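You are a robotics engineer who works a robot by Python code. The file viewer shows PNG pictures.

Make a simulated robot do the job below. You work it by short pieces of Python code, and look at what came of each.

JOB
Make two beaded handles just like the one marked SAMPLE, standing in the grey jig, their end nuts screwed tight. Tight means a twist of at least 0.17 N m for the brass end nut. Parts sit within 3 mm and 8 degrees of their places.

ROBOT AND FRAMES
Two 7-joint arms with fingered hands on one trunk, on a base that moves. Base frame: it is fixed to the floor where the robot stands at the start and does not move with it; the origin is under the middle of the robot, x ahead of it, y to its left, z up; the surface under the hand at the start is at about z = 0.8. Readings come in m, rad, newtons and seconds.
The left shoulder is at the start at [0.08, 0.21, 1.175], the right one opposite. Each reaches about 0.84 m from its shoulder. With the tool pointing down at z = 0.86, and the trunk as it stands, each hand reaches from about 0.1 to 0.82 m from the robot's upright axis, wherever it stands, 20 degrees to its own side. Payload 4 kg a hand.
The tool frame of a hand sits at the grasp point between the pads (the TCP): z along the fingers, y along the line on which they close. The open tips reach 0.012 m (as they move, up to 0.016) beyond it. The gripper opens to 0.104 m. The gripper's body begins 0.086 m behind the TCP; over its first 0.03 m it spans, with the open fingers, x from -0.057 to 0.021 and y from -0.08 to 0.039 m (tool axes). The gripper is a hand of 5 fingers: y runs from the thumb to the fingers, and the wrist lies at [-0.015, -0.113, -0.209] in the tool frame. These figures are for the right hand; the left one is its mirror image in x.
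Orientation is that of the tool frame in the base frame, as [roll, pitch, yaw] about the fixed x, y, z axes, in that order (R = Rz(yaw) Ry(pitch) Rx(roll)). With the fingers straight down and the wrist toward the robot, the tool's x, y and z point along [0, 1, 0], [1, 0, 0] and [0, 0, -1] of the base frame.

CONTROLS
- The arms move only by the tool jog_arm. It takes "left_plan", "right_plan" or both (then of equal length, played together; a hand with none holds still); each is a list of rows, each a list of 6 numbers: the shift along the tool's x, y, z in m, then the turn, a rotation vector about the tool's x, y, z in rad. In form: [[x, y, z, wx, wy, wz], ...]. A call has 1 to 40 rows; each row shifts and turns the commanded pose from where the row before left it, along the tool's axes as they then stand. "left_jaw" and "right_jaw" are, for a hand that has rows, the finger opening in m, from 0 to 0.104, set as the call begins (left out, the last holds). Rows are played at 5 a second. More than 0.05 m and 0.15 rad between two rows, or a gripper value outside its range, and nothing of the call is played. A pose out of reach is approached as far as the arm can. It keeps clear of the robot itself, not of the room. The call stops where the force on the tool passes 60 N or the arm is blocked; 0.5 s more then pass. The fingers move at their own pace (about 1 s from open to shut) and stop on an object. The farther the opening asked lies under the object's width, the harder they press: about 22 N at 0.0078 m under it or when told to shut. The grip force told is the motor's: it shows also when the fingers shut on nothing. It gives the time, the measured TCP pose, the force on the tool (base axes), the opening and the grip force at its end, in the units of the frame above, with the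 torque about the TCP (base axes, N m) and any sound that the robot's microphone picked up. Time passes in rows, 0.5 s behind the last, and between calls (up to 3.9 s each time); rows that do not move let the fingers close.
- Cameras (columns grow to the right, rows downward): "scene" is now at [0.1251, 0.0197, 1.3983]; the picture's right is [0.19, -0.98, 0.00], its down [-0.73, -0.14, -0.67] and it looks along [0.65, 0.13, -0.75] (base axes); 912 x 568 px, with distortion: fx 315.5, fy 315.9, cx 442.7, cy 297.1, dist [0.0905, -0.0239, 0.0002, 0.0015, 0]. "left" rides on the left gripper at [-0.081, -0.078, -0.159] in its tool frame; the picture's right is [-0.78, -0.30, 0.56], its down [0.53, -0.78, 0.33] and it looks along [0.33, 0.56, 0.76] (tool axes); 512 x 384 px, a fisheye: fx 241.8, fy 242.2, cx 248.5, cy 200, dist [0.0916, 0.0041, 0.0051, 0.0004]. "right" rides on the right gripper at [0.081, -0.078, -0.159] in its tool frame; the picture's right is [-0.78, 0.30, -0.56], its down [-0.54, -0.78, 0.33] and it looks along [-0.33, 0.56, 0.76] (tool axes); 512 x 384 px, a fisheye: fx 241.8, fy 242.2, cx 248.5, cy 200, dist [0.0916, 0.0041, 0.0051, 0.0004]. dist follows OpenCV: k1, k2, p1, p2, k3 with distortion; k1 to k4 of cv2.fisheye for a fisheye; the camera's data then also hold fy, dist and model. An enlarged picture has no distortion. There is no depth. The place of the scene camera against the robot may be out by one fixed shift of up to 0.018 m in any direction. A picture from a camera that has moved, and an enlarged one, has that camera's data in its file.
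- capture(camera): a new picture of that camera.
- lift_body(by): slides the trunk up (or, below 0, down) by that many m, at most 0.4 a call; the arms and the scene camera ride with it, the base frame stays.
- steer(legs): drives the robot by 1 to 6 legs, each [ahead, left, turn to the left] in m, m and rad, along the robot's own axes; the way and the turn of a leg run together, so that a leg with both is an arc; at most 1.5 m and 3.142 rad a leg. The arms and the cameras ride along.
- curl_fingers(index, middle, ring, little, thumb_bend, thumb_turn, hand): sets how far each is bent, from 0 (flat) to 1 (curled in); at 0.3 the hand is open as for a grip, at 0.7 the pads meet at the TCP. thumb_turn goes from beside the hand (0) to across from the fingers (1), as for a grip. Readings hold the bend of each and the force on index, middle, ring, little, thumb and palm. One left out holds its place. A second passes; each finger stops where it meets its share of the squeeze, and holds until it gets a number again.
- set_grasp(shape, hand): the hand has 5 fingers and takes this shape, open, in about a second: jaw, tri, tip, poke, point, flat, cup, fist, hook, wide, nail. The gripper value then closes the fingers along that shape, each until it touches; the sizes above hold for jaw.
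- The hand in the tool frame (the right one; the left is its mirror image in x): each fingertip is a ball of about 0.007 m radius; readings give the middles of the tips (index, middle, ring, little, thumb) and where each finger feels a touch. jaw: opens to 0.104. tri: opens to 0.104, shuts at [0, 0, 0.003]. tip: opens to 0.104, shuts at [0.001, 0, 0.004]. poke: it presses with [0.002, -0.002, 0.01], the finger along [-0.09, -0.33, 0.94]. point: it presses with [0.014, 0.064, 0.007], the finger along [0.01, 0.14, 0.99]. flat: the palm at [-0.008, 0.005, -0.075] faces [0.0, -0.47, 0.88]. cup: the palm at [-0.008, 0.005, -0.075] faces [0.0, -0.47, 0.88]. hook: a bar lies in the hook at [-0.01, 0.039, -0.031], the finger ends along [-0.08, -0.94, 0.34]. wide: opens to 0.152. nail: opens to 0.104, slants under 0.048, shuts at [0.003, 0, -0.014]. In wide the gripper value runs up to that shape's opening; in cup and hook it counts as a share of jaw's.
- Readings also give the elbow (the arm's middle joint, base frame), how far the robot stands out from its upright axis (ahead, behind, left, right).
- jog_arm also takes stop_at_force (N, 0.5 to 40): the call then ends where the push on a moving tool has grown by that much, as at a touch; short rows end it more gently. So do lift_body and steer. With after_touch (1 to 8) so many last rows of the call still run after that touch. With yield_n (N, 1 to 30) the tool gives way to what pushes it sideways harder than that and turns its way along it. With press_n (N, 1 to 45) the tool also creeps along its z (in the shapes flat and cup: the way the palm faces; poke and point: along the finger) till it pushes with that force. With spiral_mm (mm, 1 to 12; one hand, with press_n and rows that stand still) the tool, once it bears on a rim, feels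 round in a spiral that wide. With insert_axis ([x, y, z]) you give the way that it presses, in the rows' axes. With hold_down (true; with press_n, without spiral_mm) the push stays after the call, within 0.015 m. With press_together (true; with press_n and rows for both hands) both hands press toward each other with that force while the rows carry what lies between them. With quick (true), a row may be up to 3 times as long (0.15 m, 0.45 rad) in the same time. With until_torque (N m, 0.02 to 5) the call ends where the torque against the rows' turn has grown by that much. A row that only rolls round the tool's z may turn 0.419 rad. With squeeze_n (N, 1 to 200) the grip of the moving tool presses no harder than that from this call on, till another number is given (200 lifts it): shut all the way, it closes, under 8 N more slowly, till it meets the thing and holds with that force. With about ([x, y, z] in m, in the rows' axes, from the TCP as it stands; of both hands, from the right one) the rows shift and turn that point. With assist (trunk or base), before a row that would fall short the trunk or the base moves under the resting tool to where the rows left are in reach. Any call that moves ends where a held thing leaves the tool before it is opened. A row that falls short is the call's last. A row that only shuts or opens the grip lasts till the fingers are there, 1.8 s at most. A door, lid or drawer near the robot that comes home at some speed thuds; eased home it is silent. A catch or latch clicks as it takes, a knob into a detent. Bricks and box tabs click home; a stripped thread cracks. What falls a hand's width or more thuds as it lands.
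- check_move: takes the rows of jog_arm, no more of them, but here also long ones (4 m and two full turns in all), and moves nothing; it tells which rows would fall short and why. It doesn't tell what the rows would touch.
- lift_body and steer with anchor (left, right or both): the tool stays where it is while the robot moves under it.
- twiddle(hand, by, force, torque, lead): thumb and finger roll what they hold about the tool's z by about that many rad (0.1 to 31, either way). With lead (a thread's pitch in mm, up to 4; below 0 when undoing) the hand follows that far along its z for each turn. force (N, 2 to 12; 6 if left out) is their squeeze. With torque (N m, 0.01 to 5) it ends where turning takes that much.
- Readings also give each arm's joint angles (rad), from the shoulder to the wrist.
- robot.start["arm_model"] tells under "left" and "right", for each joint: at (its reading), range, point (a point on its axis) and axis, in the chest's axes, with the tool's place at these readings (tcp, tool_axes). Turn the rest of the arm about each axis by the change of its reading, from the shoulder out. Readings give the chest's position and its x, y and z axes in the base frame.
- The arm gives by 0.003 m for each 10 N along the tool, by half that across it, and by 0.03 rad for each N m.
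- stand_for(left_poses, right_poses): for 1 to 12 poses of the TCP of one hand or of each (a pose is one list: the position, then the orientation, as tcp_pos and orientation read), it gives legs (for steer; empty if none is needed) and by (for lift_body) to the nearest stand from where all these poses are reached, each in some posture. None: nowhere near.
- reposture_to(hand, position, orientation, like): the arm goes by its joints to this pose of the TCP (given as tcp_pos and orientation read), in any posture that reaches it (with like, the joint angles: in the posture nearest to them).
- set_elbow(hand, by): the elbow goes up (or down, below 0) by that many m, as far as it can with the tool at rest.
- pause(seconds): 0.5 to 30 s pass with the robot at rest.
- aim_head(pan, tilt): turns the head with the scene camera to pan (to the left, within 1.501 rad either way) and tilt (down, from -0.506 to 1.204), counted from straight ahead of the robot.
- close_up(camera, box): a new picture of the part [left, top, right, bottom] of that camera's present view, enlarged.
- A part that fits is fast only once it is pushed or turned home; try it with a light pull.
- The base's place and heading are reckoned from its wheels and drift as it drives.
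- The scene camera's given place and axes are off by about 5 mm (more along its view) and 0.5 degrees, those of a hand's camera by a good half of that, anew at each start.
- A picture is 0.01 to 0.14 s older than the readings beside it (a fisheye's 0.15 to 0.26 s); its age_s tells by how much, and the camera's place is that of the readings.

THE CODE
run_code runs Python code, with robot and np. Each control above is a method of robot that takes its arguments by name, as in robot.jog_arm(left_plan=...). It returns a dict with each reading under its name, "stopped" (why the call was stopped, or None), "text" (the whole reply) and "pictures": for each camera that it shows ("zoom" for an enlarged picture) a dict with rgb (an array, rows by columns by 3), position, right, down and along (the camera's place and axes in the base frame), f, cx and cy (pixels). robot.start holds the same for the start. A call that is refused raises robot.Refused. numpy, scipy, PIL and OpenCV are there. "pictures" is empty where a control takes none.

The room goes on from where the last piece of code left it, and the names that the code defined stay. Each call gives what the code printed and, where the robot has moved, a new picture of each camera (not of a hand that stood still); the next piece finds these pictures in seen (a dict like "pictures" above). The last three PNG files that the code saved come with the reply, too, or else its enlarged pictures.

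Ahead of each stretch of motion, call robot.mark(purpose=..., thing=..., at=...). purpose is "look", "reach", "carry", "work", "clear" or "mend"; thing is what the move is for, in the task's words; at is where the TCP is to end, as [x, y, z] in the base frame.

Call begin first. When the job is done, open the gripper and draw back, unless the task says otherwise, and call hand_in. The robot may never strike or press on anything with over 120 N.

Request:
begin()

```text
The code runs in /workdir/runs/start0.
clock: 0.0
left_tcp_pos: [0.3833, 0.3585, 1.0654]
left_orientation: [-3.141, 0.003, 1.571]
left_force: [-0.1, 1.1, 0.0]
left_torque: [-0.01, 0.02, -0.01]
left_finger_gap: 0.1037
left_finger_force: 0.2
left_shape: jaw
left_bend: [0.3, 0.3, 0.3, 0.3, 0.3, 0.97]
left_finger forces: [0.0, 0.0, 0.0, 0.0, 0.0, 0.1]
left_fingertips: [[-0.005, 0.0576, 0.0027], [0.0117, 0.0588, 0.0035], [0.028, 0.0601, -0.0001], [0.0426, 0.0568, -0.0185], [0.0003, -0.0585, 0.0023]]
left_joint angles: [1.267, 1.058, -0.595, 2.087, 1.127, -2.014, 0.244]
left_elbow: [0.145, 0.4548, 1.0131]
right_tcp_pos: [0.5917, -0.0272, 1.1301]
right_orientation: [-3.14, 0.001, 1.57]
right_force: [-0.4, 1.4, -0.2]
right_torque: [-0.01, -0.01, -0.05]
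right_finger_gap: 0.1035
right_finger_force: 0.1
right_shape: jaw
right_bend: [0.3, 0.3, 0.3, 0.3, 0.3, 0.97]
right_finger forces: [0.0, 0.0, 0.0, 0.1, 0.1, 0.0]
right_fingertips: [[0.0059, 0.0585, 0.0029], [-0.0107, 0.0593, 0.0034], [-0.0278, 0.0587, -0.0006], [-0.0429, 0.0566, -0.0194], [-0.0001, -0.0589, 0.0018]]
right_joint angles: [-0.033, 1.417, -0.599, 1.269, 0.414, -1.925, 0.628]
right_elbow: [0.3749, -0.2128, 1.1107]
trunk travel left (down, up): [-0.55, 0.29]
robot x, y, heading: [-0.0014, 0.0015, 0.001]
stands out: [0.667, 0.27, 0.526, 0.277]
chest position: [0.0035, 0.0011, 1.1747]
chest axes: [[1.0, 0.0, -0.0026], [0.0, 1.0, -0.0012], [0.0026, 0.0012, 1.0]]
head pan, tilt: [0.195, 0.84]
at 0 s; pictures: scene, right, left
```

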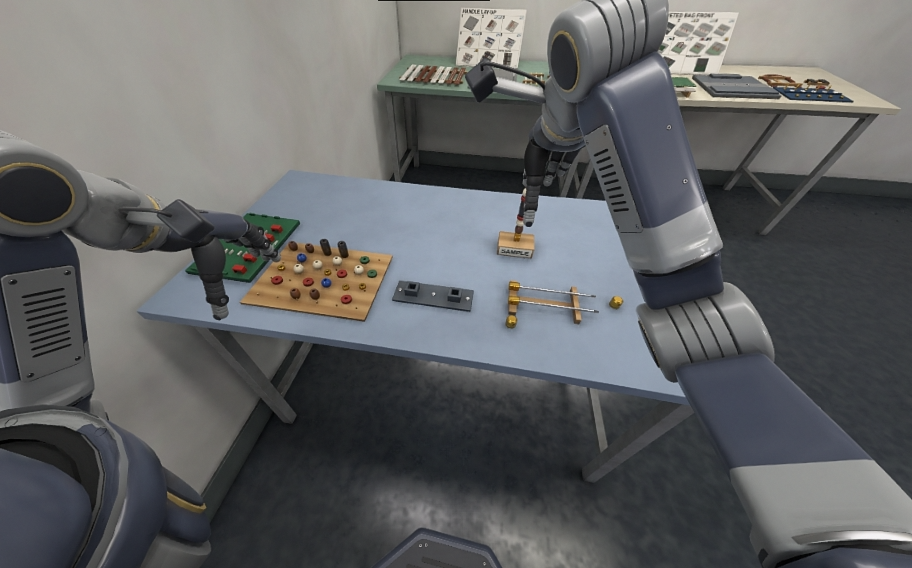

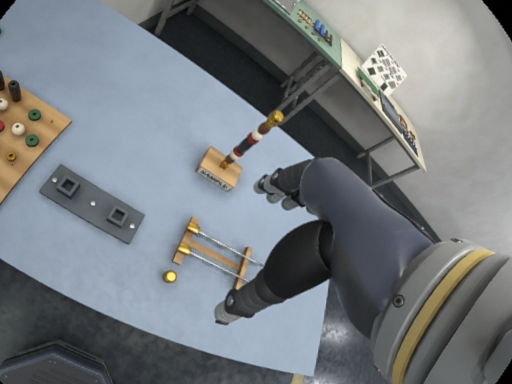

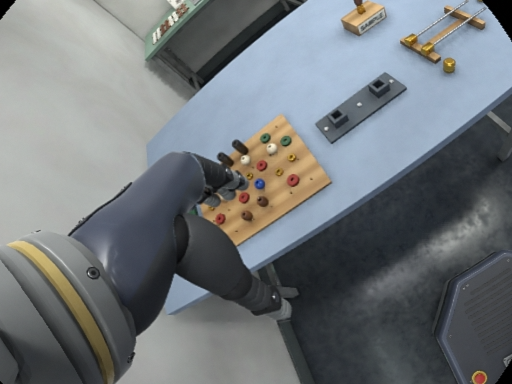

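```python
from PIL import Image
import pickle
print(robot.start.keys())
for k,v in robot.start['pictures'].items():
    print(k,{a:(b if a!='rgb' else b.shape) for a,b in v.items()})
Z={}
def zoom(cam,box,name):
    r=robot.close_up(camera=cam,box=box)
    p=r['pictures']['zoom']; Z[name]=p
    Image.fromarray(p['rgb']).save(name+'.png')
    print(name,{a:(b if a!='rgb' else b.shape) for a,b in p.items()})
    return p
zoom('scene',[235,220,405,330],'board')
zoom('scene',[485,255,635,345],'rack')
zoom('right',[190,100,300,200],'sampleR')
print(robot.start['arm_model'])
```

```text
dict_keys(['stopped', 'text', 'clock', 'left_tcp_pos', 'left_orientation', 'left_force', 'left_torque', 'left_finger_gap', 'left_finger_force', 'left_shape', 'left_bend', 'left_finger forces', 'left_fingertips', 'left_joint angles', 'left_elbow', 'right_tcp_pos', 'right_orientation', 'right_force', 'right_torque', 'right_finger_gap', 'right_finger_force', 'right_shape', 'right_bend', 'right_finger forces', 'right_fingertips', 'right_joint angles', 'right_elbow', 'trunk travel left (down, up)', 'robot x, y, heading', 'stands out', 'chest position', 'chest axes', 'head pan, tilt', 'pictures', 'arm_model'])
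scene {'position': array([0.1251, 0.0197, 1.3983]), 'right': array([ 1.935e-01, -9.811e-01,  6.000e-04]), 'down': array([-0.7315, -0.1447, -0.6663]), 'along': array([ 0.6538,  0.1285, -0.7457]), 'f': 315.5, 'cx': 442.7, 'cy': 297.1, 'fy': 315.9, 'dist': array([ 0.0905, -0.0239,  0.0002,  0.0015,  0.    ]), 'model': 'radial', 'age_s': 0.051, 'rgb': (568, 912, 3)}
right {'position': array([0.5144, 0.0532, 1.2882]), 'right': array([ 0.2963, -0.7759,  0.5569]), 'down': array([-0.7776, -0.5345, -0.331 ]), 'along': array([ 0.5546, -0.3349, -0.7618]), 'f': 241.8, 'cx': 248.5, 'cy': 200.0, 'fy': 242.2, 'dist': array([0.0916, 0.0041, 0.0051, 0.0004]), 'model': 'fisheye', 'age_s': 0.243, 'rgb': (384, 512, 3)}
left {'position': array([0.3049, 0.2781, 1.2251]), 'right': array([-0.2971, -0.776 , -0.5564]), 'down': array([-0.7771,  0.5351, -0.3312]), 'along': array([ 0.5547,  0.334 , -0.7621]), 'f': 241.8, 'cx': 248.5, 'cy': 200.0, 'fy': 242.2, 'dist': array([0.0916, 0.0041, 0.0051, 0.0004]), 'model': 'fisheye', 'age_s': 0.223, 'rgb': (384, 512, 3)}
board {'position': array([0.1251, 0.0197, 1.3983]), 'right': array([ 1.935e-01, -9.811e-01,  6.000e-04]), 'down': array([-0.7315, -0.1447, -0.6663]), 'along': array([ 0.6538,  0.1285, -0.7457]), 'f': 1649.5, 'cx': 1081.1, 'cy': 400.1, 'age_s': 0.051, 'rgb': (572, 912, 3)}
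rack {'position': array([0.1251, 0.0197, 1.3983]), 'right': array([ 1.935e-01, -9.811e-01,  6.000e-04]), 'down': array([-0.7315, -0.1447, -0.6663]), 'along': array([ 0.6538,  0.1285, -0.7457]), 'f': 1992.6, 'cx': -265.9, 'cy': 267.8, 'age_s': 0.051, 'rgb': (572, 912, 3)}
sampleR {'position': array([0.5144, 0.0532, 1.2882]), 'right': array([ 0.2963, -0.7759,  0.5569]), 'down': array([-0.7776, -0.5345, -0.331 ]), 'along': array([ 0.5546, -0.3349, -0.7618]), 'f': 1064.3, 'cx': 272.5, 'cy': 488.5, 'age_s': 0.243, 'rgb': (512, 512, 3)}
{'left': {'at': [1.26711, 1.05802, -0.59446, 2.08759, 1.12766, -2.01324, 0.24522], 'range': [[-1.8675, 1.8675], [-1.15192, 2.16421], [-2.56563, 2.56563], [0.03491, 2.56563], [-2.86234, 2.86234], [-2.00713, 2.00713], [-3.00197, 3.00197]], 'point': [[0.0767, 0.2086, 0.0705], [0.0769, 0.2086, 0.0005], [0.1005, 0.2835, -0.0435], [0.1424, 0.4539, -0.1606], [0.1735, 0.4161, -0.0757], [0.2631, 0.3712, 0.102], [0.3055, 0.3712, 0.0463]], 'axis': [[-0.0026, -0.0012, 1.0], [0.9542, -0.299, 0.0022], [-0.2618, -0.8321, 0.489], [0.7097, -0.5093, -0.4867], [-0.4392, 0.2203, -0.871], [-0.1933, -0.9699, -0.1479], [-0.6048, -0.0009, 0.7964]], 'slides': [False, False, False, False, False, False, False], 'tcp': [0.3774, 0.3564, -0.1068], 'tool_axes': [[0.0, 1.0, 0.0011], [1.0, 0.0, 0.0038], [0.0038, 0.0011, -1.0]]}, 'right': {'at': [-0.03299, 1.41756, -0.599, 1.26973, 0.41347, -1.9251, 0.62902], 'range': [[-1.8675, 1.8675], [-1.15192, 2.16421], [-2.56563, 2.56563], [0.03491, 2.56563], [-2.86234, 2.86234], [-2.00713, 2.00713], [-3.00197, 3.00197]], 'point': [[0.0767, -0.2114, 0.0701], [0.0769, -0.2114, 0.0001], [0.1659, -0.2084, -0.0134], [0.3713, -0.2129, -0.0613], [0.3908, -0.1572, 0.0171], [0.4711, -0.0448, 0.1672], [0.5134, -0.0447, 0.1115]], 'axis': [[0.0026,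 0.0012, -1.0], [0.033, -0.9995, -0.0011], [0.9882, 0.0328, -0.1499], [0.1118, -0.8233, 0.5565], [0.3935, 0.5509, 0.736], [0.469, -0.8088, 0.3547], [0.605, 0.0016, -0.7962]], 'slides': [False, False, False, False, False, False, False], 'tcp': [0.5854, -0.0294, -0.0415], 'tool_axes': [[-0.0006, 1.0, 0.0016], [1.0, 0.0006, 0.004], [0.004, 0.0016, -1.0]]}}
at 0 s; pictures: board.png, rack.png, sampleR.png
```

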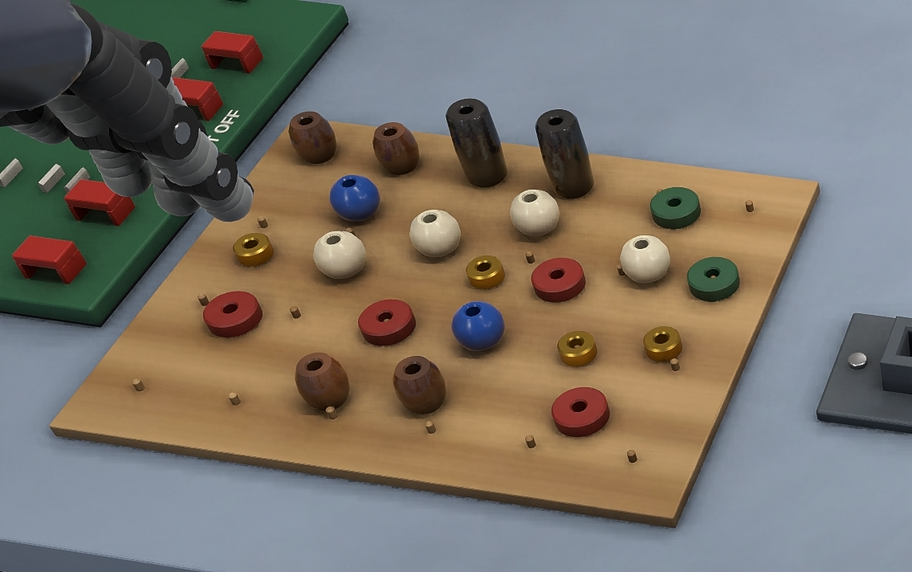

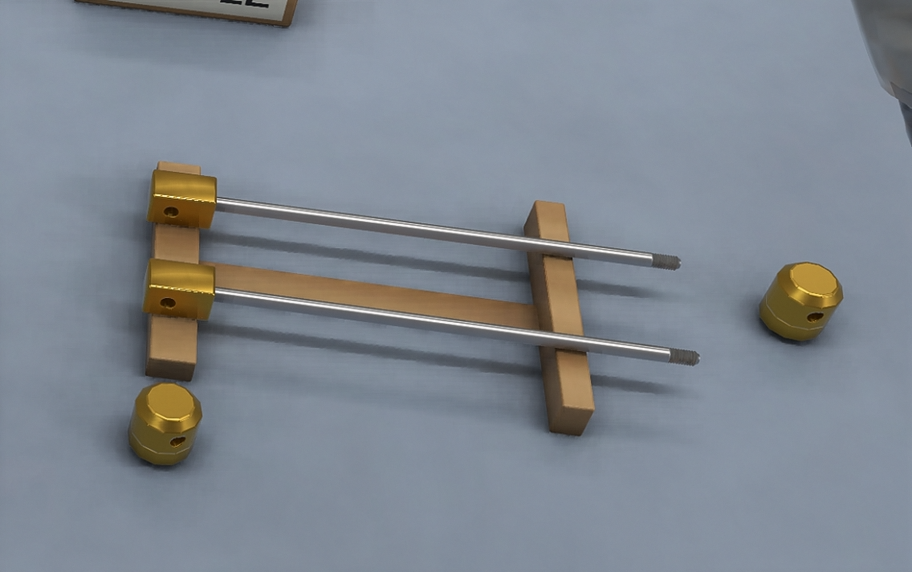

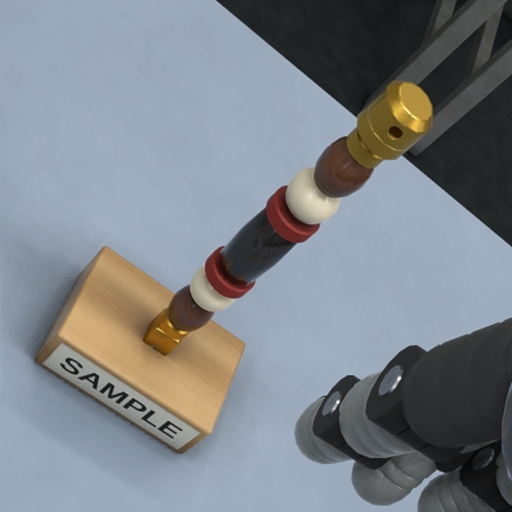

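```python
zoom('right',[215,105,290,180],'sampleR2')
zoom('scene',[385,265,485,325],'jig')
zoom('scene',[470,170,570,270],'sampleS')
```

```text
sampleR2 {'position': array([0.5144, 0.0532, 1.2882]), 'right': array([ 0.2963, -0.7759,  0.5569]), 'down': array([-0.7776, -0.5345, -0.331 ]), 'along': array([ 0.5546, -0.3349, -0.7618]), 'f': 1563.0, 'cx': 228.5, 'cy': 641.0, 'age_s': 0.243, 'rgb': (512, 512, 3)}
jig {'position': array([0.1251, 0.0197, 1.3983]), 'right': array([ 1.935e-01, -9.811e-01,  6.000e-04]), 'down': array([-0.7315, -0.1447, -0.6663]), 'along': array([ 0.6538,  0.1285, -0.7457]), 'f': 2881.1, 'cx': 526.1, 'cy': 304.8, 'age_s': 0.051, 'rgb': (572, 912, 3)}
sampleS {'position': array([0.1251, 0.0197, 1.3983]), 'right': array([ 1.935e-01, -9.811e-01,  6.000e-04]), 'down': array([-0.7315, -0.1447, -0.6663]), 'along': array([ 0.6538,  0.1285, -0.7457]), 'f': 1830.3, 'cx': 14.4, 'cy': 726.0, 'age_s': 0.051, 'rgb': (572, 912, 3)}
at 0 s; pictures: sampleR2.png, jig.png, sampleS.png
```

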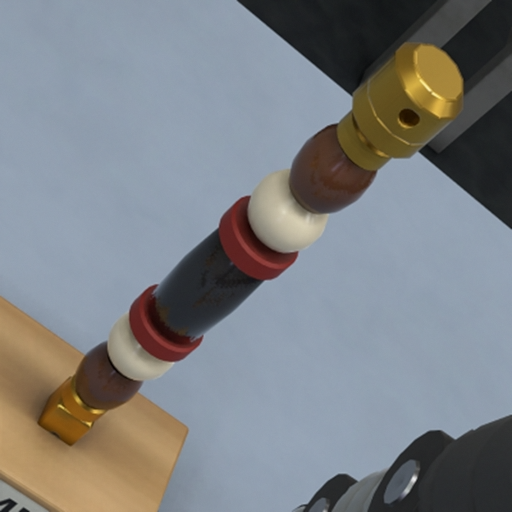

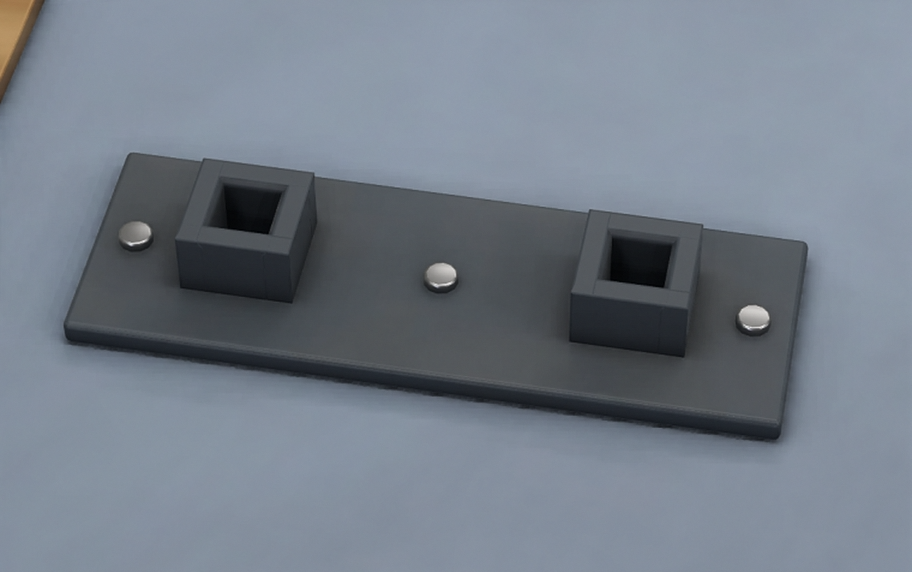

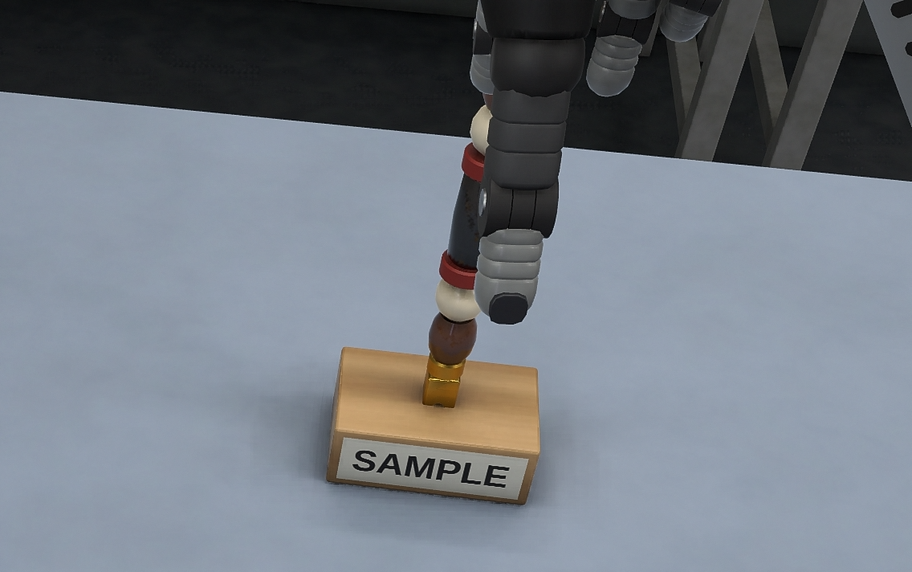

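```python
zoom('right',[30,150,160,260],'jigR')
zoom('right',[150,205,280,305],'rackR')
zoom('left',[310,60,415,150],'jigL')
```

```text
jigR {'position': array([0.5144, 0.0532, 1.2882]), 'right': array([ 0.2963, -0.7759,  0.5569]), 'down': array([-0.7776, -0.5345, -0.331 ]), 'along': array([ 0.5546, -0.3349, -0.7618]), 'f': 665.1, 'cx': 763.4, 'cy': 237.8, 'age_s': 0.243, 'rgb': (512, 512, 3)}
rackR {'position': array([0.5144, 0.0532, 1.2882]), 'right': array([ 0.2963, -0.7759,  0.5569]), 'down': array([-0.7776, -0.5345, -0.331 ]), 'along': array([ 0.5546, -0.3349, -0.7618]), 'f': 878.4, 'cx': 391.3, 'cy': 38.5, 'age_s': 0.243, 'rgb': (512, 512, 3)}
jigL {'position': array([0.3049, 0.2781, 1.2251]), 'right': array([-0.2971, -0.776 , -0.5564]), 'down': array([-0.7771,  0.5351, -0.3312]), 'along': array([ 0.5547,  0.334 , -0.7621]), 'f': 860.3, 'cx': -224.9, 'cy': 656.3, 'age_s': 0.223, 'rgb': (512, 512, 3)}
at 0 s; pictures: jigR.png, rackR.png, jigL.png
```

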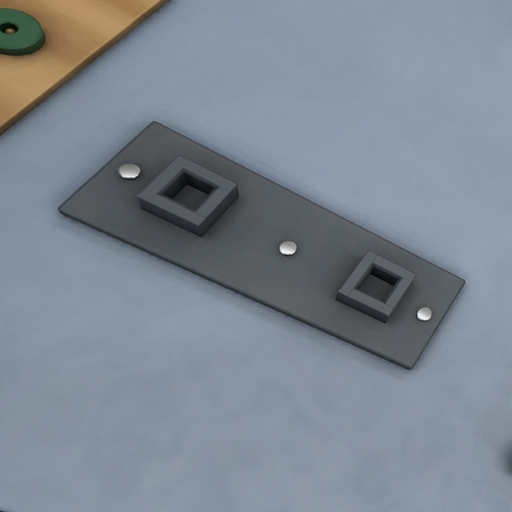

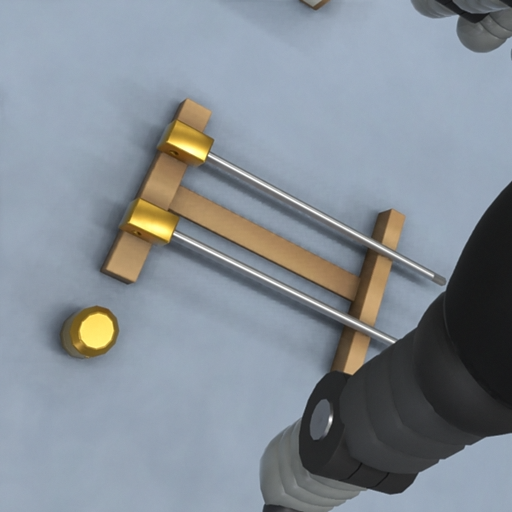

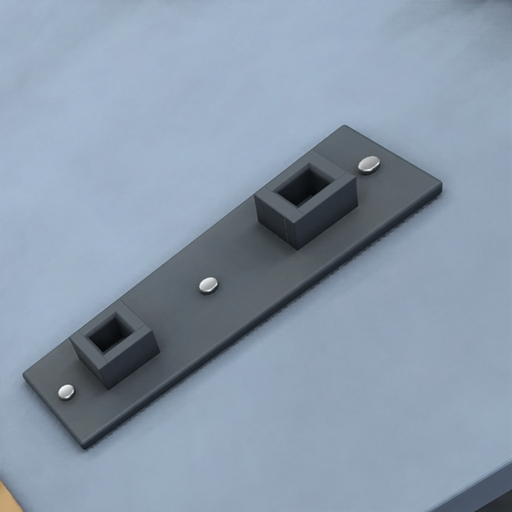

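```python
import cv2
from scipy.spatial.transform import Rotation as Rot
from scipy.optimize import least_squares
def ray(p,u,v):
    f=p['f']; fy=p.get('fy',f)
    if 'dist' in p and p.get('model') is not None:
        K=np.array([[f,0,p['cx']],[0,fy,p['cy']],[0,0,1.]])
        pt=np.array([[[u,v]]],float)
        if p['model']=='fisheye': x,y=cv2.fisheye.undistortPoints(pt,K,np.array(p['dist'],float))[0,0]
        else: x,y=cv2.undistortPoints(pt,K,np.array(p['dist'],float))[0,0]
    else:
        x=(u-p['cx'])/f; y=(v-p['cy'])/fy
    d=x*np.array(p['right'])+y*np.array(p['down'])+np.array(p['along'])
    return np.array(p['position'],float),d/np.linalg.norm(d)
def proj(p,X):
    X=np.array(X,float); d=X-np.array(p['position'])
    c=np.array([d@p['right'],d@p['down'],d@p['along']])
    f=p['f']; fy=p.get('fy',f)
    if 'dist' in p and p.get('model') is not None:
        K=np.array([[f,0,p['cx']],[0,fy,p['cy']],[0,0,1.]])
        if p['model']=='fisheye': return cv2.fisheye.projectPoints(c.reshape(1,1,3),np.zeros(3),np.zeros(3),K,np.array(p['dist'],float))[0].ravel()
        return cv2.projectPoints(c.reshape(1,1,3),np.zeros(3),np.zeros(3),K,np.array(p['dist'],float))[0].ravel()
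    return np.array([p['cx']+f*c[0]/c[2],p['cy']+fy*c[1]/c[2]])
def tri(*obs):
    A=np.zeros((3,3)); b=np.zeros(3); rs=[]
    for p,u,v in obs:
        o,d=ray(p,u,v); M=np.eye(3)-np.outer(d,d); A+=M; b+=M@o; rs.append((o,M))
    X=np.linalg.solve(A,b)
    return X,[round(float(np.linalg.norm(M@(X-o))),4) for o,M in rs]
def onz(p,u,v,z):
    o,d=ray(p,u,v); return o+d*(z-o[2])/d[2]
np.set_printoptions(precision=4,suppress=True,linewidth=150)
pts={'s1':[(135,234),(129,171),(66,392)],'s2':[(441,275),(288,247),(208,285)],'s3':[(754,318),(424,314),(369,163)],
'c1':[(130,153),(156,121),(23,374)],'c2':[(807,242),(465,282),(345,125)],'c3':[(780,424),(412,367),(442,183)],'c4':[(65,323),(59,210),(84,443)]}
for k,(a,b,c) in pts.items():
    print(k,tri((Z['jig'],*a),(Z['jigR'],*b),(Z['jigL'],*c)),tri((Z['jigR'],*b),(Z['jigL'],*c)))
zoom('left',[195,105,340,250],'boardL')
zoom('left',[390,0,500,85],'rackL')
zoom('right',[213,140,253,180],'sampleR3')
```

```text
s1 (array([0.6488, 0.2322, 0.8049]), [0.0031, 0.0028, 0.0006]) (array([0.6503, 0.2312, 0.8013]), [0.0008, 0.0008])
s2 (array([0.6518, 0.1441, 0.8046]), [0.0033, 0.0028, 0.0007]) (array([0.6536, 0.1423, 0.8012]), [0.0005, 0.0005])
s3 (array([0.6532, 0.056 , 0.806 ]), [0.0036, 0.003, 0.0007]) (array([0.6554, 0.0534, 0.8031]), [0.0005, 0.0005])
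c1 (array([0.6837, 0.2443, 0.8004]), [0.0032, 0.0028, 0.0007]) (array([0.6854, 0.2433, 0.7967]), [0.0007, 0.0007])
c2 (array([0.6873, 0.0457, 0.8025]), [0.0035, 0.0031, 0.0005]) (array([0.6898, 0.043 , 0.7991]), [0.0005, 0.0005])
c3 (array([0.6203, 0.0437, 0.8018]), [0.0039, 0.0033, 0.001]) (array([0.6225, 0.0406, 0.7979]), [0.0001, 0.0001])
c4 (array([0.6133, 0.2413, 0.8035]), [0.0039, 0.0034, 0.0012]) (array([0.6149, 0.2402, 0.7985]), [0.0007, 0.0007])
boardL {'position': array([0.3049, 0.2781, 1.2251]), 'right': array([-0.2971, -0.776 , -0.5564]), 'down': array([-0.7771,  0.5351, -0.3312]), 'along': array([ 0.5547,  0.334 , -0.7621]), 'f': 799.5, 'cx': 185.8, 'cy': 338.3, 'age_s': 0.223, 'rgb': (512, 512, 3)}
rackL {'position': array([0.3049, 0.2781, 1.2251]), 'right': array([-0.2971, -0.776 , -0.5564]), 'down': array([-0.7771,  0.5351, -0.3312]), 'along': array([ 0.5547,  0.334 , -0.7621]), 'f': 321.3, 'cx': -177.2, 'cy': 688.8, 'age_s': 0.223, 'rgb': (512, 512, 3)}
sampleR3 {'position': array([0.5144, 0.0532, 1.2882]), 'right': array([ 0.2963, -0.7759,  0.5569]), 'down': array([-0.7776, -0.5345, -0.331 ]), 'along': array([ 0.5546, -0.3349, -0.7618]), 'f': 1910.0, 'cx': 381.2, 'cy': 576.1, 'age_s': 0.243, 'rgb': (512, 512, 3)}
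at 0 s; pictures: boardL.png, rackL.png, sampleR3.png
```

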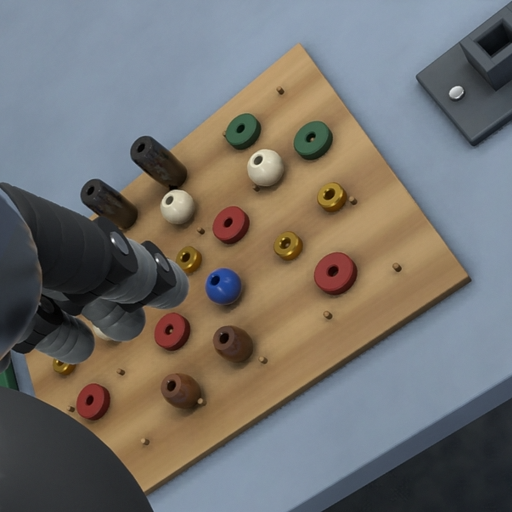

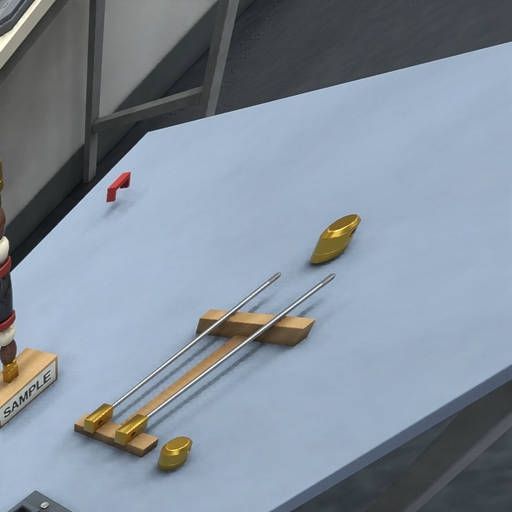

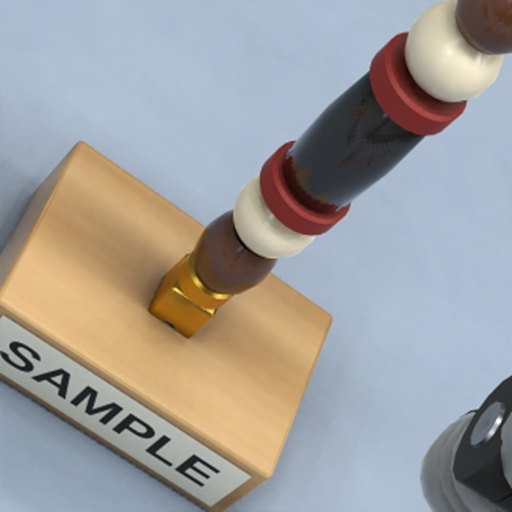

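```python
B,L=Z['board'],Z['boardL']
pairs={'corner_fr':((676,518),(470,278)),'corner_br':((819,183),(300,43)),
'black1':((466,110),(89,190)),'black2':((553,120),(141,147)),'whiteA':((531,199),(171,202)),'whiteB':((642,245),(258,161)),
'green1':((674,202),(241,129)),'redA':((557,274),(228,222)),'redB':((579,406),(333,270)),'redC':((385,316),(169,329)),'redD':((230,308),(90,399)),
'brassA':((662,338),(329,194)),'brassB':((576,342),(286,242)),'brassC':((484,266),(186,257)),'blue':((474,311),(216,281)),
'brownA':((415,366),(224,338)),'brownB':((316,362),(171,385)),'peg1':((631,452),(396,266)),'peg2':((749,203),(280,89))}
for k,(a,b) in pairs.items(): print(k,tri((B,*a),(L,*b)))
R_,RR,RL=Z['rack'],Z['rackR'],Z['rackL']
print('tipfar',tri((R_,681,263),(RR,444,282),(RL,280,273)))
print('tipnear',tri((R_,699,358),(RL,333,275)))
print('rootfar',tri((R_,217,204),(RR,209,156),(RL,112,407)))
print('rootnear',tri((R_,215,295),(RR,175,235),(RL,146,419)))
print('nut1top',tri((R_,168,401),(RR,97,329),(RL,180,443)))
print('nut2top',tri((R_,811,279),(RL,343,222)))
print('sock L',[tri((Z['jig'],*a),(Z['jigR'],*b),(Z['jigL'],*c))[0] for a,b,c in [((203,159),(180,155),(70,338)),((314,173),(237,186),(118,301)),((291,254),(199,223),(152,329)),((176,239),(139,196),(101,369))]])
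print('sock R',[tri((Z['jig'],*a),(Z['jigR'],*b),(Z['jigL'],*c))[0] for a,b,c in [((590,210),(369,251),(254,194)),((703,224),(415,275),(313,150)),((688,307),(388,314),(357,176)),((570,292),(338,291),(296,224))]])
zoom('scene',[245,230,325,290],'b1')
zoom('scene',[310,235,390,315],'b2')
zoom('scene',[500,275,560,335],'r1')
```

```text
corner_fr (array([0.5318, 0.2853, 0.812 ]), [0.0023, 0.0023])
corner_br (array([0.7727, 0.293 , 0.805 ]), [0.0006, 0.0006])
black1 (array([0.7476, 0.4758, 0.8454]), [0.0014, 0.0014])
black2 (array([0.7391, 0.4209, 0.8536]), [0.0016, 0.0016])
whiteA (array([0.7058, 0.4262, 0.826 ]), [0.0024, 0.0024])
whiteB (array([0.6843, 0.3565, 0.8269]), [0.0015, 0.0015])
green1 (array([0.7305, 0.3589, 0.8153]), [0.0015, 0.0015])
redA (array([0.6642, 0.3961, 0.8179]), [0.0016, 0.0016])
redB (array([0.5792, 0.3479, 0.8225]), [0.0014, 0.0014])
redC (array([0.6139, 0.463 , 0.8239]), [0.0022, 0.0022])
redD (array([0.597 , 0.5327, 0.8326]), [0.0024, 0.0024])
brassA (array([0.6323, 0.328 , 0.8181]), [0.0013, 0.0013])
brassB (array([0.618 , 0.3657, 0.8219]), [0.0016, 0.0016])
brassC (array([0.6612, 0.4342, 0.8187]), [0.0021, 0.0021])
blue (array([0.6181, 0.4159, 0.8321]), [0.0025, 0.0025])
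brownA (array([0.5737, 0.4234, 0.838 ]), [0.0029, 0.0029])
brownB (array([0.5629, 0.4655, 0.8434]), [0.0029, 0.0029])
peg1 (array([0.5594, 0.3154, 0.8193]), [0.0017, 0.0017])
peg2 (array([0.7413, 0.3214, 0.812 ]), [0.0013, 0.0013])
tipfar (array([ 0.7159, -0.2486,  0.8169]), [0.0054, 0.0036, 0.0024])
tipnear (array([ 0.6589, -0.2433,  0.8228]), [0.0027, 0.0027])
rootfar (array([ 0.7098, -0.0687,  0.8181]), [0.0053, 0.004, 0.0017])
rootnear (array([ 0.6604, -0.0704,  0.8171]), [0.0055, 0.0046, 0.0017])
nut1top (array([ 0.5984, -0.0542,  0.8232]), [0.0051, 0.0043, 0.0026])
nut2top (array([ 0.7023, -0.2871,  0.8298]), [0.0034, 0.0034])
sock L [array([0.6653, 0.2152, 0.8219]), array([0.6661, 0.1839, 0.8215]), array([0.6356, 0.1827, 0.8221]), array([0.634 , 0.2138, 0.8222])]
sock R [array([0.6679, 0.1049, 0.8229]), array([0.668 , 0.0739, 0.8235]), array([0.6374, 0.0729, 0.8235]), array([0.6363, 0.1043, 0.8229])]
b1 {'position': array([0.1251, 0.0197, 1.3983]), 'right': array([ 0.1935, -0.9811,  0.0006]), 'down': array([-0.7315, -0.1447, -0.6663]), 'along': array([ 0.6538,  0.1285, -0.7457]), 'f': 3050.5, 'cx': 1947.4, 'cy': 638.5, 'age_s': 0.051, 'rgb': (572, 912, 3)}
b2 {'position': array([0.1251, 0.0197, 1.3983]), 'right': array([ 0.1935, -0.9811,  0.0006]), 'down': array([-0.7315, -0.1447, -0.6663]), 'along': array([ 0.6538,  0.1285, -0.7457]), 'f': 2267.5, 'cx': 1115.3, 'cy': 443.5, 'age_s': 0.051, 'rgb': (572, 912, 3)}
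r1 {'position': array([0.1251, 0.0197, 1.3983]), 'right': array([ 0.1935, -0.9811,  0.0006]), 'down': array([-0.7315, -0.1447, -0.6663]), 'along': array([ 0.6538,  0.1285, -0.7457]), 'f': 3022.4, 'cx': -371.6, 'cy': 210.6, 'age_s': 0.051, 'rgb': (572, 912, 3)}
at 0 s; pictures: b1.png, b2.png, r1.png
```

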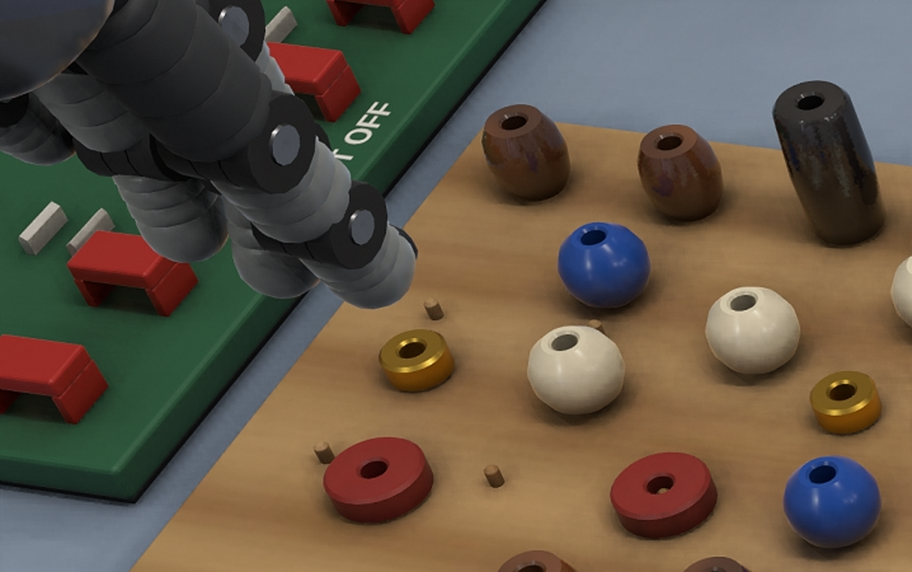

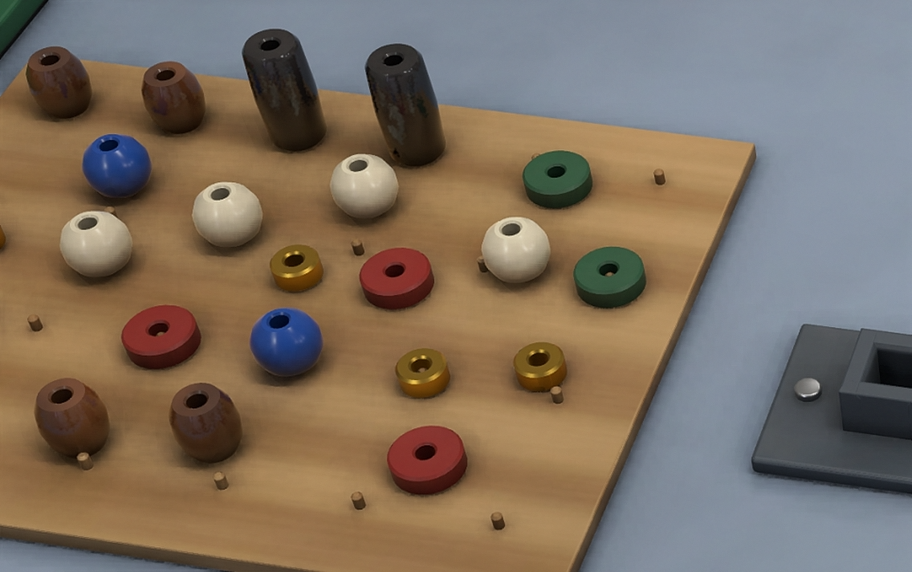

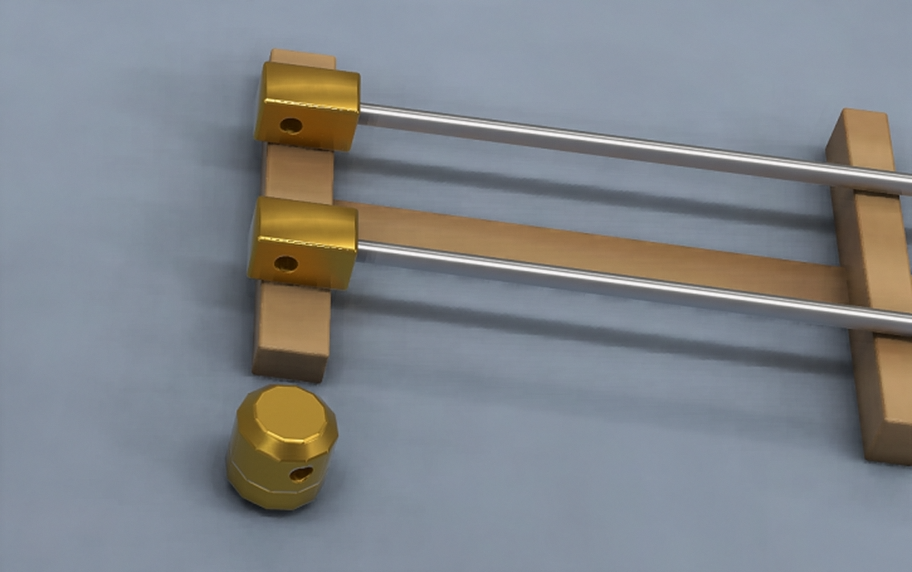

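```python
AM=robot.start['arm_model']
def fk(h,q,full=False):
    m=AM[h]; R=np.eye(3); t=np.zeros(3); P=[]
    for a,p,q0,qi in zip(m['axis'],m['point'],m['at'],q):
        a=np.array(a)/np.linalg.norm(a); p=np.array(p)
        P.append(R@p+t)
        Ri=Rot.from_rotvec(a*(qi-q0)).as_matrix(); ti=p-Ri@p
        t=R@ti+t; R=R@Ri
    T=np.array(m['tool_axes']).T
    out=(R@np.array(m['tcp'])+t, R@T)
    return out+(np.array(P),) if full else out
def ik(h,pos,Rm,chest,q0=None,w=0.02):
    m=AM[h]; rg=np.array(m['range']); mid=rg.mean(1); half=(rg[:,1]-rg[:,0])/2
    q0=np.clip(np.array(m['at']) if q0 is None else q0,rg[:,0]+1e-3,rg[:,1]-1e-3)
    def f(q):
        p,R=fk(h,q)
        return np.r_[(p+chest-pos)*10,Rot.from_matrix(R@Rm.T).as_rotvec()*2,w*((q-mid)/half)**3]
    s=least_squares(f,q0,bounds=(rg[:,0],rg[:,1]),max_nfev=60)
    p,R=fk(h,s.x)
    return s.x,np.linalg.norm(p+chest-pos),np.linalg.norm(Rot.from_matrix(R@Rm.T).as_rotvec()),np.min(np.minimum(s.x-rg[:,0],rg[:,1]-s.x))
RD=np.array([[0,1,0],[1,0,0],[0,0,-1.]])
def Rz(d): return Rot.from_euler('z',d,degrees=True).as_matrix()
def Rx(d): return Rot.from_euler('x',d,degrees=True).as_matrix()
def Ry(d): return Rot.from_euler('y',d,degrees=True).as_matrix()
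S=robot.start['pictures']['scene']
for n,uv in dict(tab_fl=(138,313),tab_bl=(292,171),tab_fr=(686,400)).items(): print(n,onz(S,*uv,0.797))
for n,uv in dict(wall1=(190,530),wall2=(300,365),base1=(425,529),base2=(485,548),legL=(290,420),legR=(590,478)).items(): print(n,onz(S,*uv,0.0 if 'base' not in n else 0.25))
tests=[('left',[0.77,0.59,0.82],RD),('left',[0.57,0.35,0.81],RD),('left',[0.6,0.55,0.81],RD),('left',[0.654,0.087,1.03],RD),('left',[0.652,0.198,1.03],RD),('left',[0.715,-0.15,0.815],RD),('left',[0.654,0.087,0.90],Rx(-90)@RD),('left',[0.652,0.198,0.90],Rx(-90)@RD),('right',[0.71,-0.295,0.81],RD),('right',[0.652,0.198,1.02],RD),('right',[0.654,0.087,1.02],RD)]
for ch in ([0.14,0.12,1.175],[0.18,0.14,1.175],[0.18,0.14,1.25],[0.22,0.14,1.25]):
    print(ch)
    for h,p,R in tests:
        q,e,er,mg=ik(h,np.array(p),R,np.array(ch)); print('  ',h,p,np.round(q,2),round(e,4),round(er,3),round(mg,2))
```

```text
tab_fl [0.4667 0.8079 0.797 ]
tab_bl [1.1712 0.8105 0.797 ]
tab_fr [ 0.4845 -0.382   0.797 ]
wall1 [0.1281 0.9083 0.    ]
wall2 [ 0.7776  0.8616 -0.    ]
base1 [0.2447 0.0952 0.25  ]
base2 [ 0.238  -0.0778  0.25  ]
legL [0.5259 0.7707 0.    ]
legR [ 0.5503 -0.4712  0.    ]
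[0.14, 0.12, 1.175]
   left [0.77, 0.59, 0.82] [ 0.82  0.98 -0.72  0.78  0.82 -1.02 -0.41] 0.0 0.0 0.75
   left [0.57, 0.35, 0.81] [-0.23 -0.01  0.38  2.01  0.09 -1.36 -0.14] 0.0 0.0 0.56
   left [0.6, 0.55, 0.81] [ 0.91  0.37 -0.25  1.59  0.47 -1.42 -0.6 ] 0.0 0.0 0.59
   left [0.654, 0.087, 1.03] [ 0.17  1.66 -1.44  1.55  1.03 -1.57  1.35] 0.0 0.0 0.44
   left [0.652, 0.198, 1.03] [ 0.54  1.64 -1.39  1.78  1.07 -1.51  1.21] 0.0 0.0 0.5
   left [0.715, -0.15, 0.815] [-0.86  1.3  -0.73  0.03  0.12 -0.92  1.15] 0.0115 0.054 0.0
   left [0.654, 0.087, 0.9] [ 0.2   0.15 -0.35  1.39  1.66 -0.78 -0.05] 0.0 0.0 1.18
   left [0.652, 0.198, 0.9] [ 0.44  0.17 -0.23  1.36  1.63 -1.13 -0.04] 0.0 0.0 0.88
   right [0.71, -0.295, 0.81] [ 0.84  0.66 -0.53  1.24  0.53 -1.21 -0.34] 0.0 0.0 0.8
   right [0.652, 0.198, 1.02] [ 0.01  1.65 -1.47  1.43  1.   -1.58  1.39] 0.0 0.0 0.43
   right [0.654, 0.087, 1.02] [ 0.36  1.53 -1.34  1.7   0.94 -1.61  1.24] 0.0001 0.0 0.39
[0.18, 0.14, 1.175]
   left [0.77, 0.59, 0.82] [ 0.92  0.83 -0.7   1.06  0.71 -1.13 -0.34] 0.0 0.0 0.88
   left [0.57, 0.35, 0.81] [ 0.72 -0.2  -0.57  2.14  0.01 -1.34 -0.2 ] 0.0 0.0 0.43
   left [0.6, 0.55, 0.81] [ 0.86  0.23 -0.12  1.76  0.44 -1.49 -0.66] 0.0 0.0 0.52
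   left [0.654, 0.087, 1.03] [ 0.11  1.71 -1.47  1.63  1.07 -1.62  1.49] 0.0 0.0 0.39
   left [0.652, 0.198, 1.03] [ 0.51  1.69 -1.41  1.89  1.1  -1.56  1.37] 0.0 0.0 0.44
   left [0.715, -0.15, 0.815] [-0.94  1.3  -0.68  0.03  0.05 -0.98  1.22] 0.0069 0.034 0.0
   left [0.654, 0.087, 0.9] [-0.17  0.02 -0.02  1.51  1.61 -0.74 -0.05] 0.0 0.0 1.05
   left [0.652, 0.198, 0.9] [ 0.37  0.02 -0.17  1.51  1.59 -1.13 -0.04] 0.0 0.0 0.88
   right [0.71, -0.295, 0.81] [ 0.88  0.56 -0.4   1.35  0.51 -1.29 -0.46] 0.0 0.0 0.72
   right [0.652, 0.198, 1.02] [ 0.09  1.69 -1.5   1.63  1.05 -1.61  1.51] 0.0 0.0 0.39
   right [0.654, 0.087, 1.02] [ 0.48  1.67 -1.44  1.88  1.07 -1.56  1.39] 0.0 0.0 0.45
[0.18, 0.14, 1.25]
   left [0.77, 0.59, 0.82] [ 0.75  0.71 -0.38  0.89  0.56 -1.   -0.55] 0.0 0.0 0.86
   left [0.57, 0.35, 0.81] [ 0.49 -0.28 -0.32  1.94  0.05 -1.05 -0.22] 0.0 0.0 0.62
   left [0.6, 0.55, 0.81] [ 0.66  0.14  0.1   1.59  0.44 -1.27 -0.8 ] 0.0 0.0 0.74
   left [0.654, 0.087, 1.03] [ 0.11  1.55 -1.6   1.66  0.91 -1.53  1.56] 0.0 0.0 0.47
   left [0.652, 0.198, 1.03] [ 0.51  1.52 -1.58  1.91  0.88 -1.47  1.44] 0.0 0.0 0.53
   left [0.715, -0.15, 0.815] [-0.93  1.17 -0.82  0.03  0.12 -0.82  1.32] 0.0207 0.088 0.0
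   left [0.654, 0.087, 0.9] [-0.07  0.05 -0.12  1.24  1.88 -0.78 -0.41] 0.0001 0.0 0.98
   left [0.652, 0.198, 0.9] [ 0.13  0.04  0.08  1.24  1.7  -1.15 -0.31] 0.0 0.0 0.86
   right [0.71, -0.295, 0.81] [ 0.74  0.47 -0.2   1.19  0.45 -1.11 -0.63] 0.0 0.0 0.9
   right [0.652, 0.198, 1.02] [ 0.07  1.31 -1.41  1.64  0.67 -1.69  1.43] 0.0001 0.0 0.32
   right [0.654, 0.087, 1.02] [ 0.47  1.3  -1.46  1.89  0.72 -1.61  1.31] 0.0001 0.0 0.4
[0.22, 0.14, 1.25]
   left [0.77, 0.59, 0.82] [ 0.77  0.57 -0.26  1.08  0.5  -1.09 -0.61] 0.0 0.0 0.91
   left [0.57, 0.35, 0.81] [ 0.3  -0.42 -0.14  2.03  0.08 -0.99 -0.22] 0.0 0.0 0.53
   left [0.6, 0.55, 0.81] [ 0.57  0.05  0.29  1.69  0.48 -1.32 -0.89] 0.0 0.0 0.69
   left [0.654, 0.087, 1.03] [ 0.1   1.6  -1.64  1.78  0.95 -1.58  1.7 ] 0.0 0.0 0.43
   left [0.652, 0.198, 1.03] [ 0.51  1.57 -1.62  2.05  0.9  -1.52  1.57] 0.0 0.0 0.49
   left [0.715, -0.15, 0.815] [-0.99  1.17 -0.72  0.03  0.03 -0.91  1.37] 0.0085 0.039 0.0
   left [0.654, 0.087, 0.9] [ 0.72 -0.13 -0.81  1.36  1.75 -0.86 -0.4 ] 0.0 0.0 1.03
   left [0.652, 0.198, 0.9] [ 0.23 -0.08  0.01  1.36  1.7  -1.18 -0.32] 0.0 0.0 0.83
   right [0.71, -0.295, 0.81] [ 0.75  0.36 -0.1   1.33  0.44 -1.18 -0.71] 0.0 0.0 0.82
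   right [0.652, 0.198, 1.02] [ 0.07  1.58 -1.66  1.76  0.92 -1.58  1.72] 0.0 0.0 0.43
   right [0.654, 0.087, 1.02] [ 0.48  1.5  -1.62  2.03  0.85 -1.55  1.56] 0.0 0.0 0.46
at 0 s; pictures: none, as the robot has not moved
```

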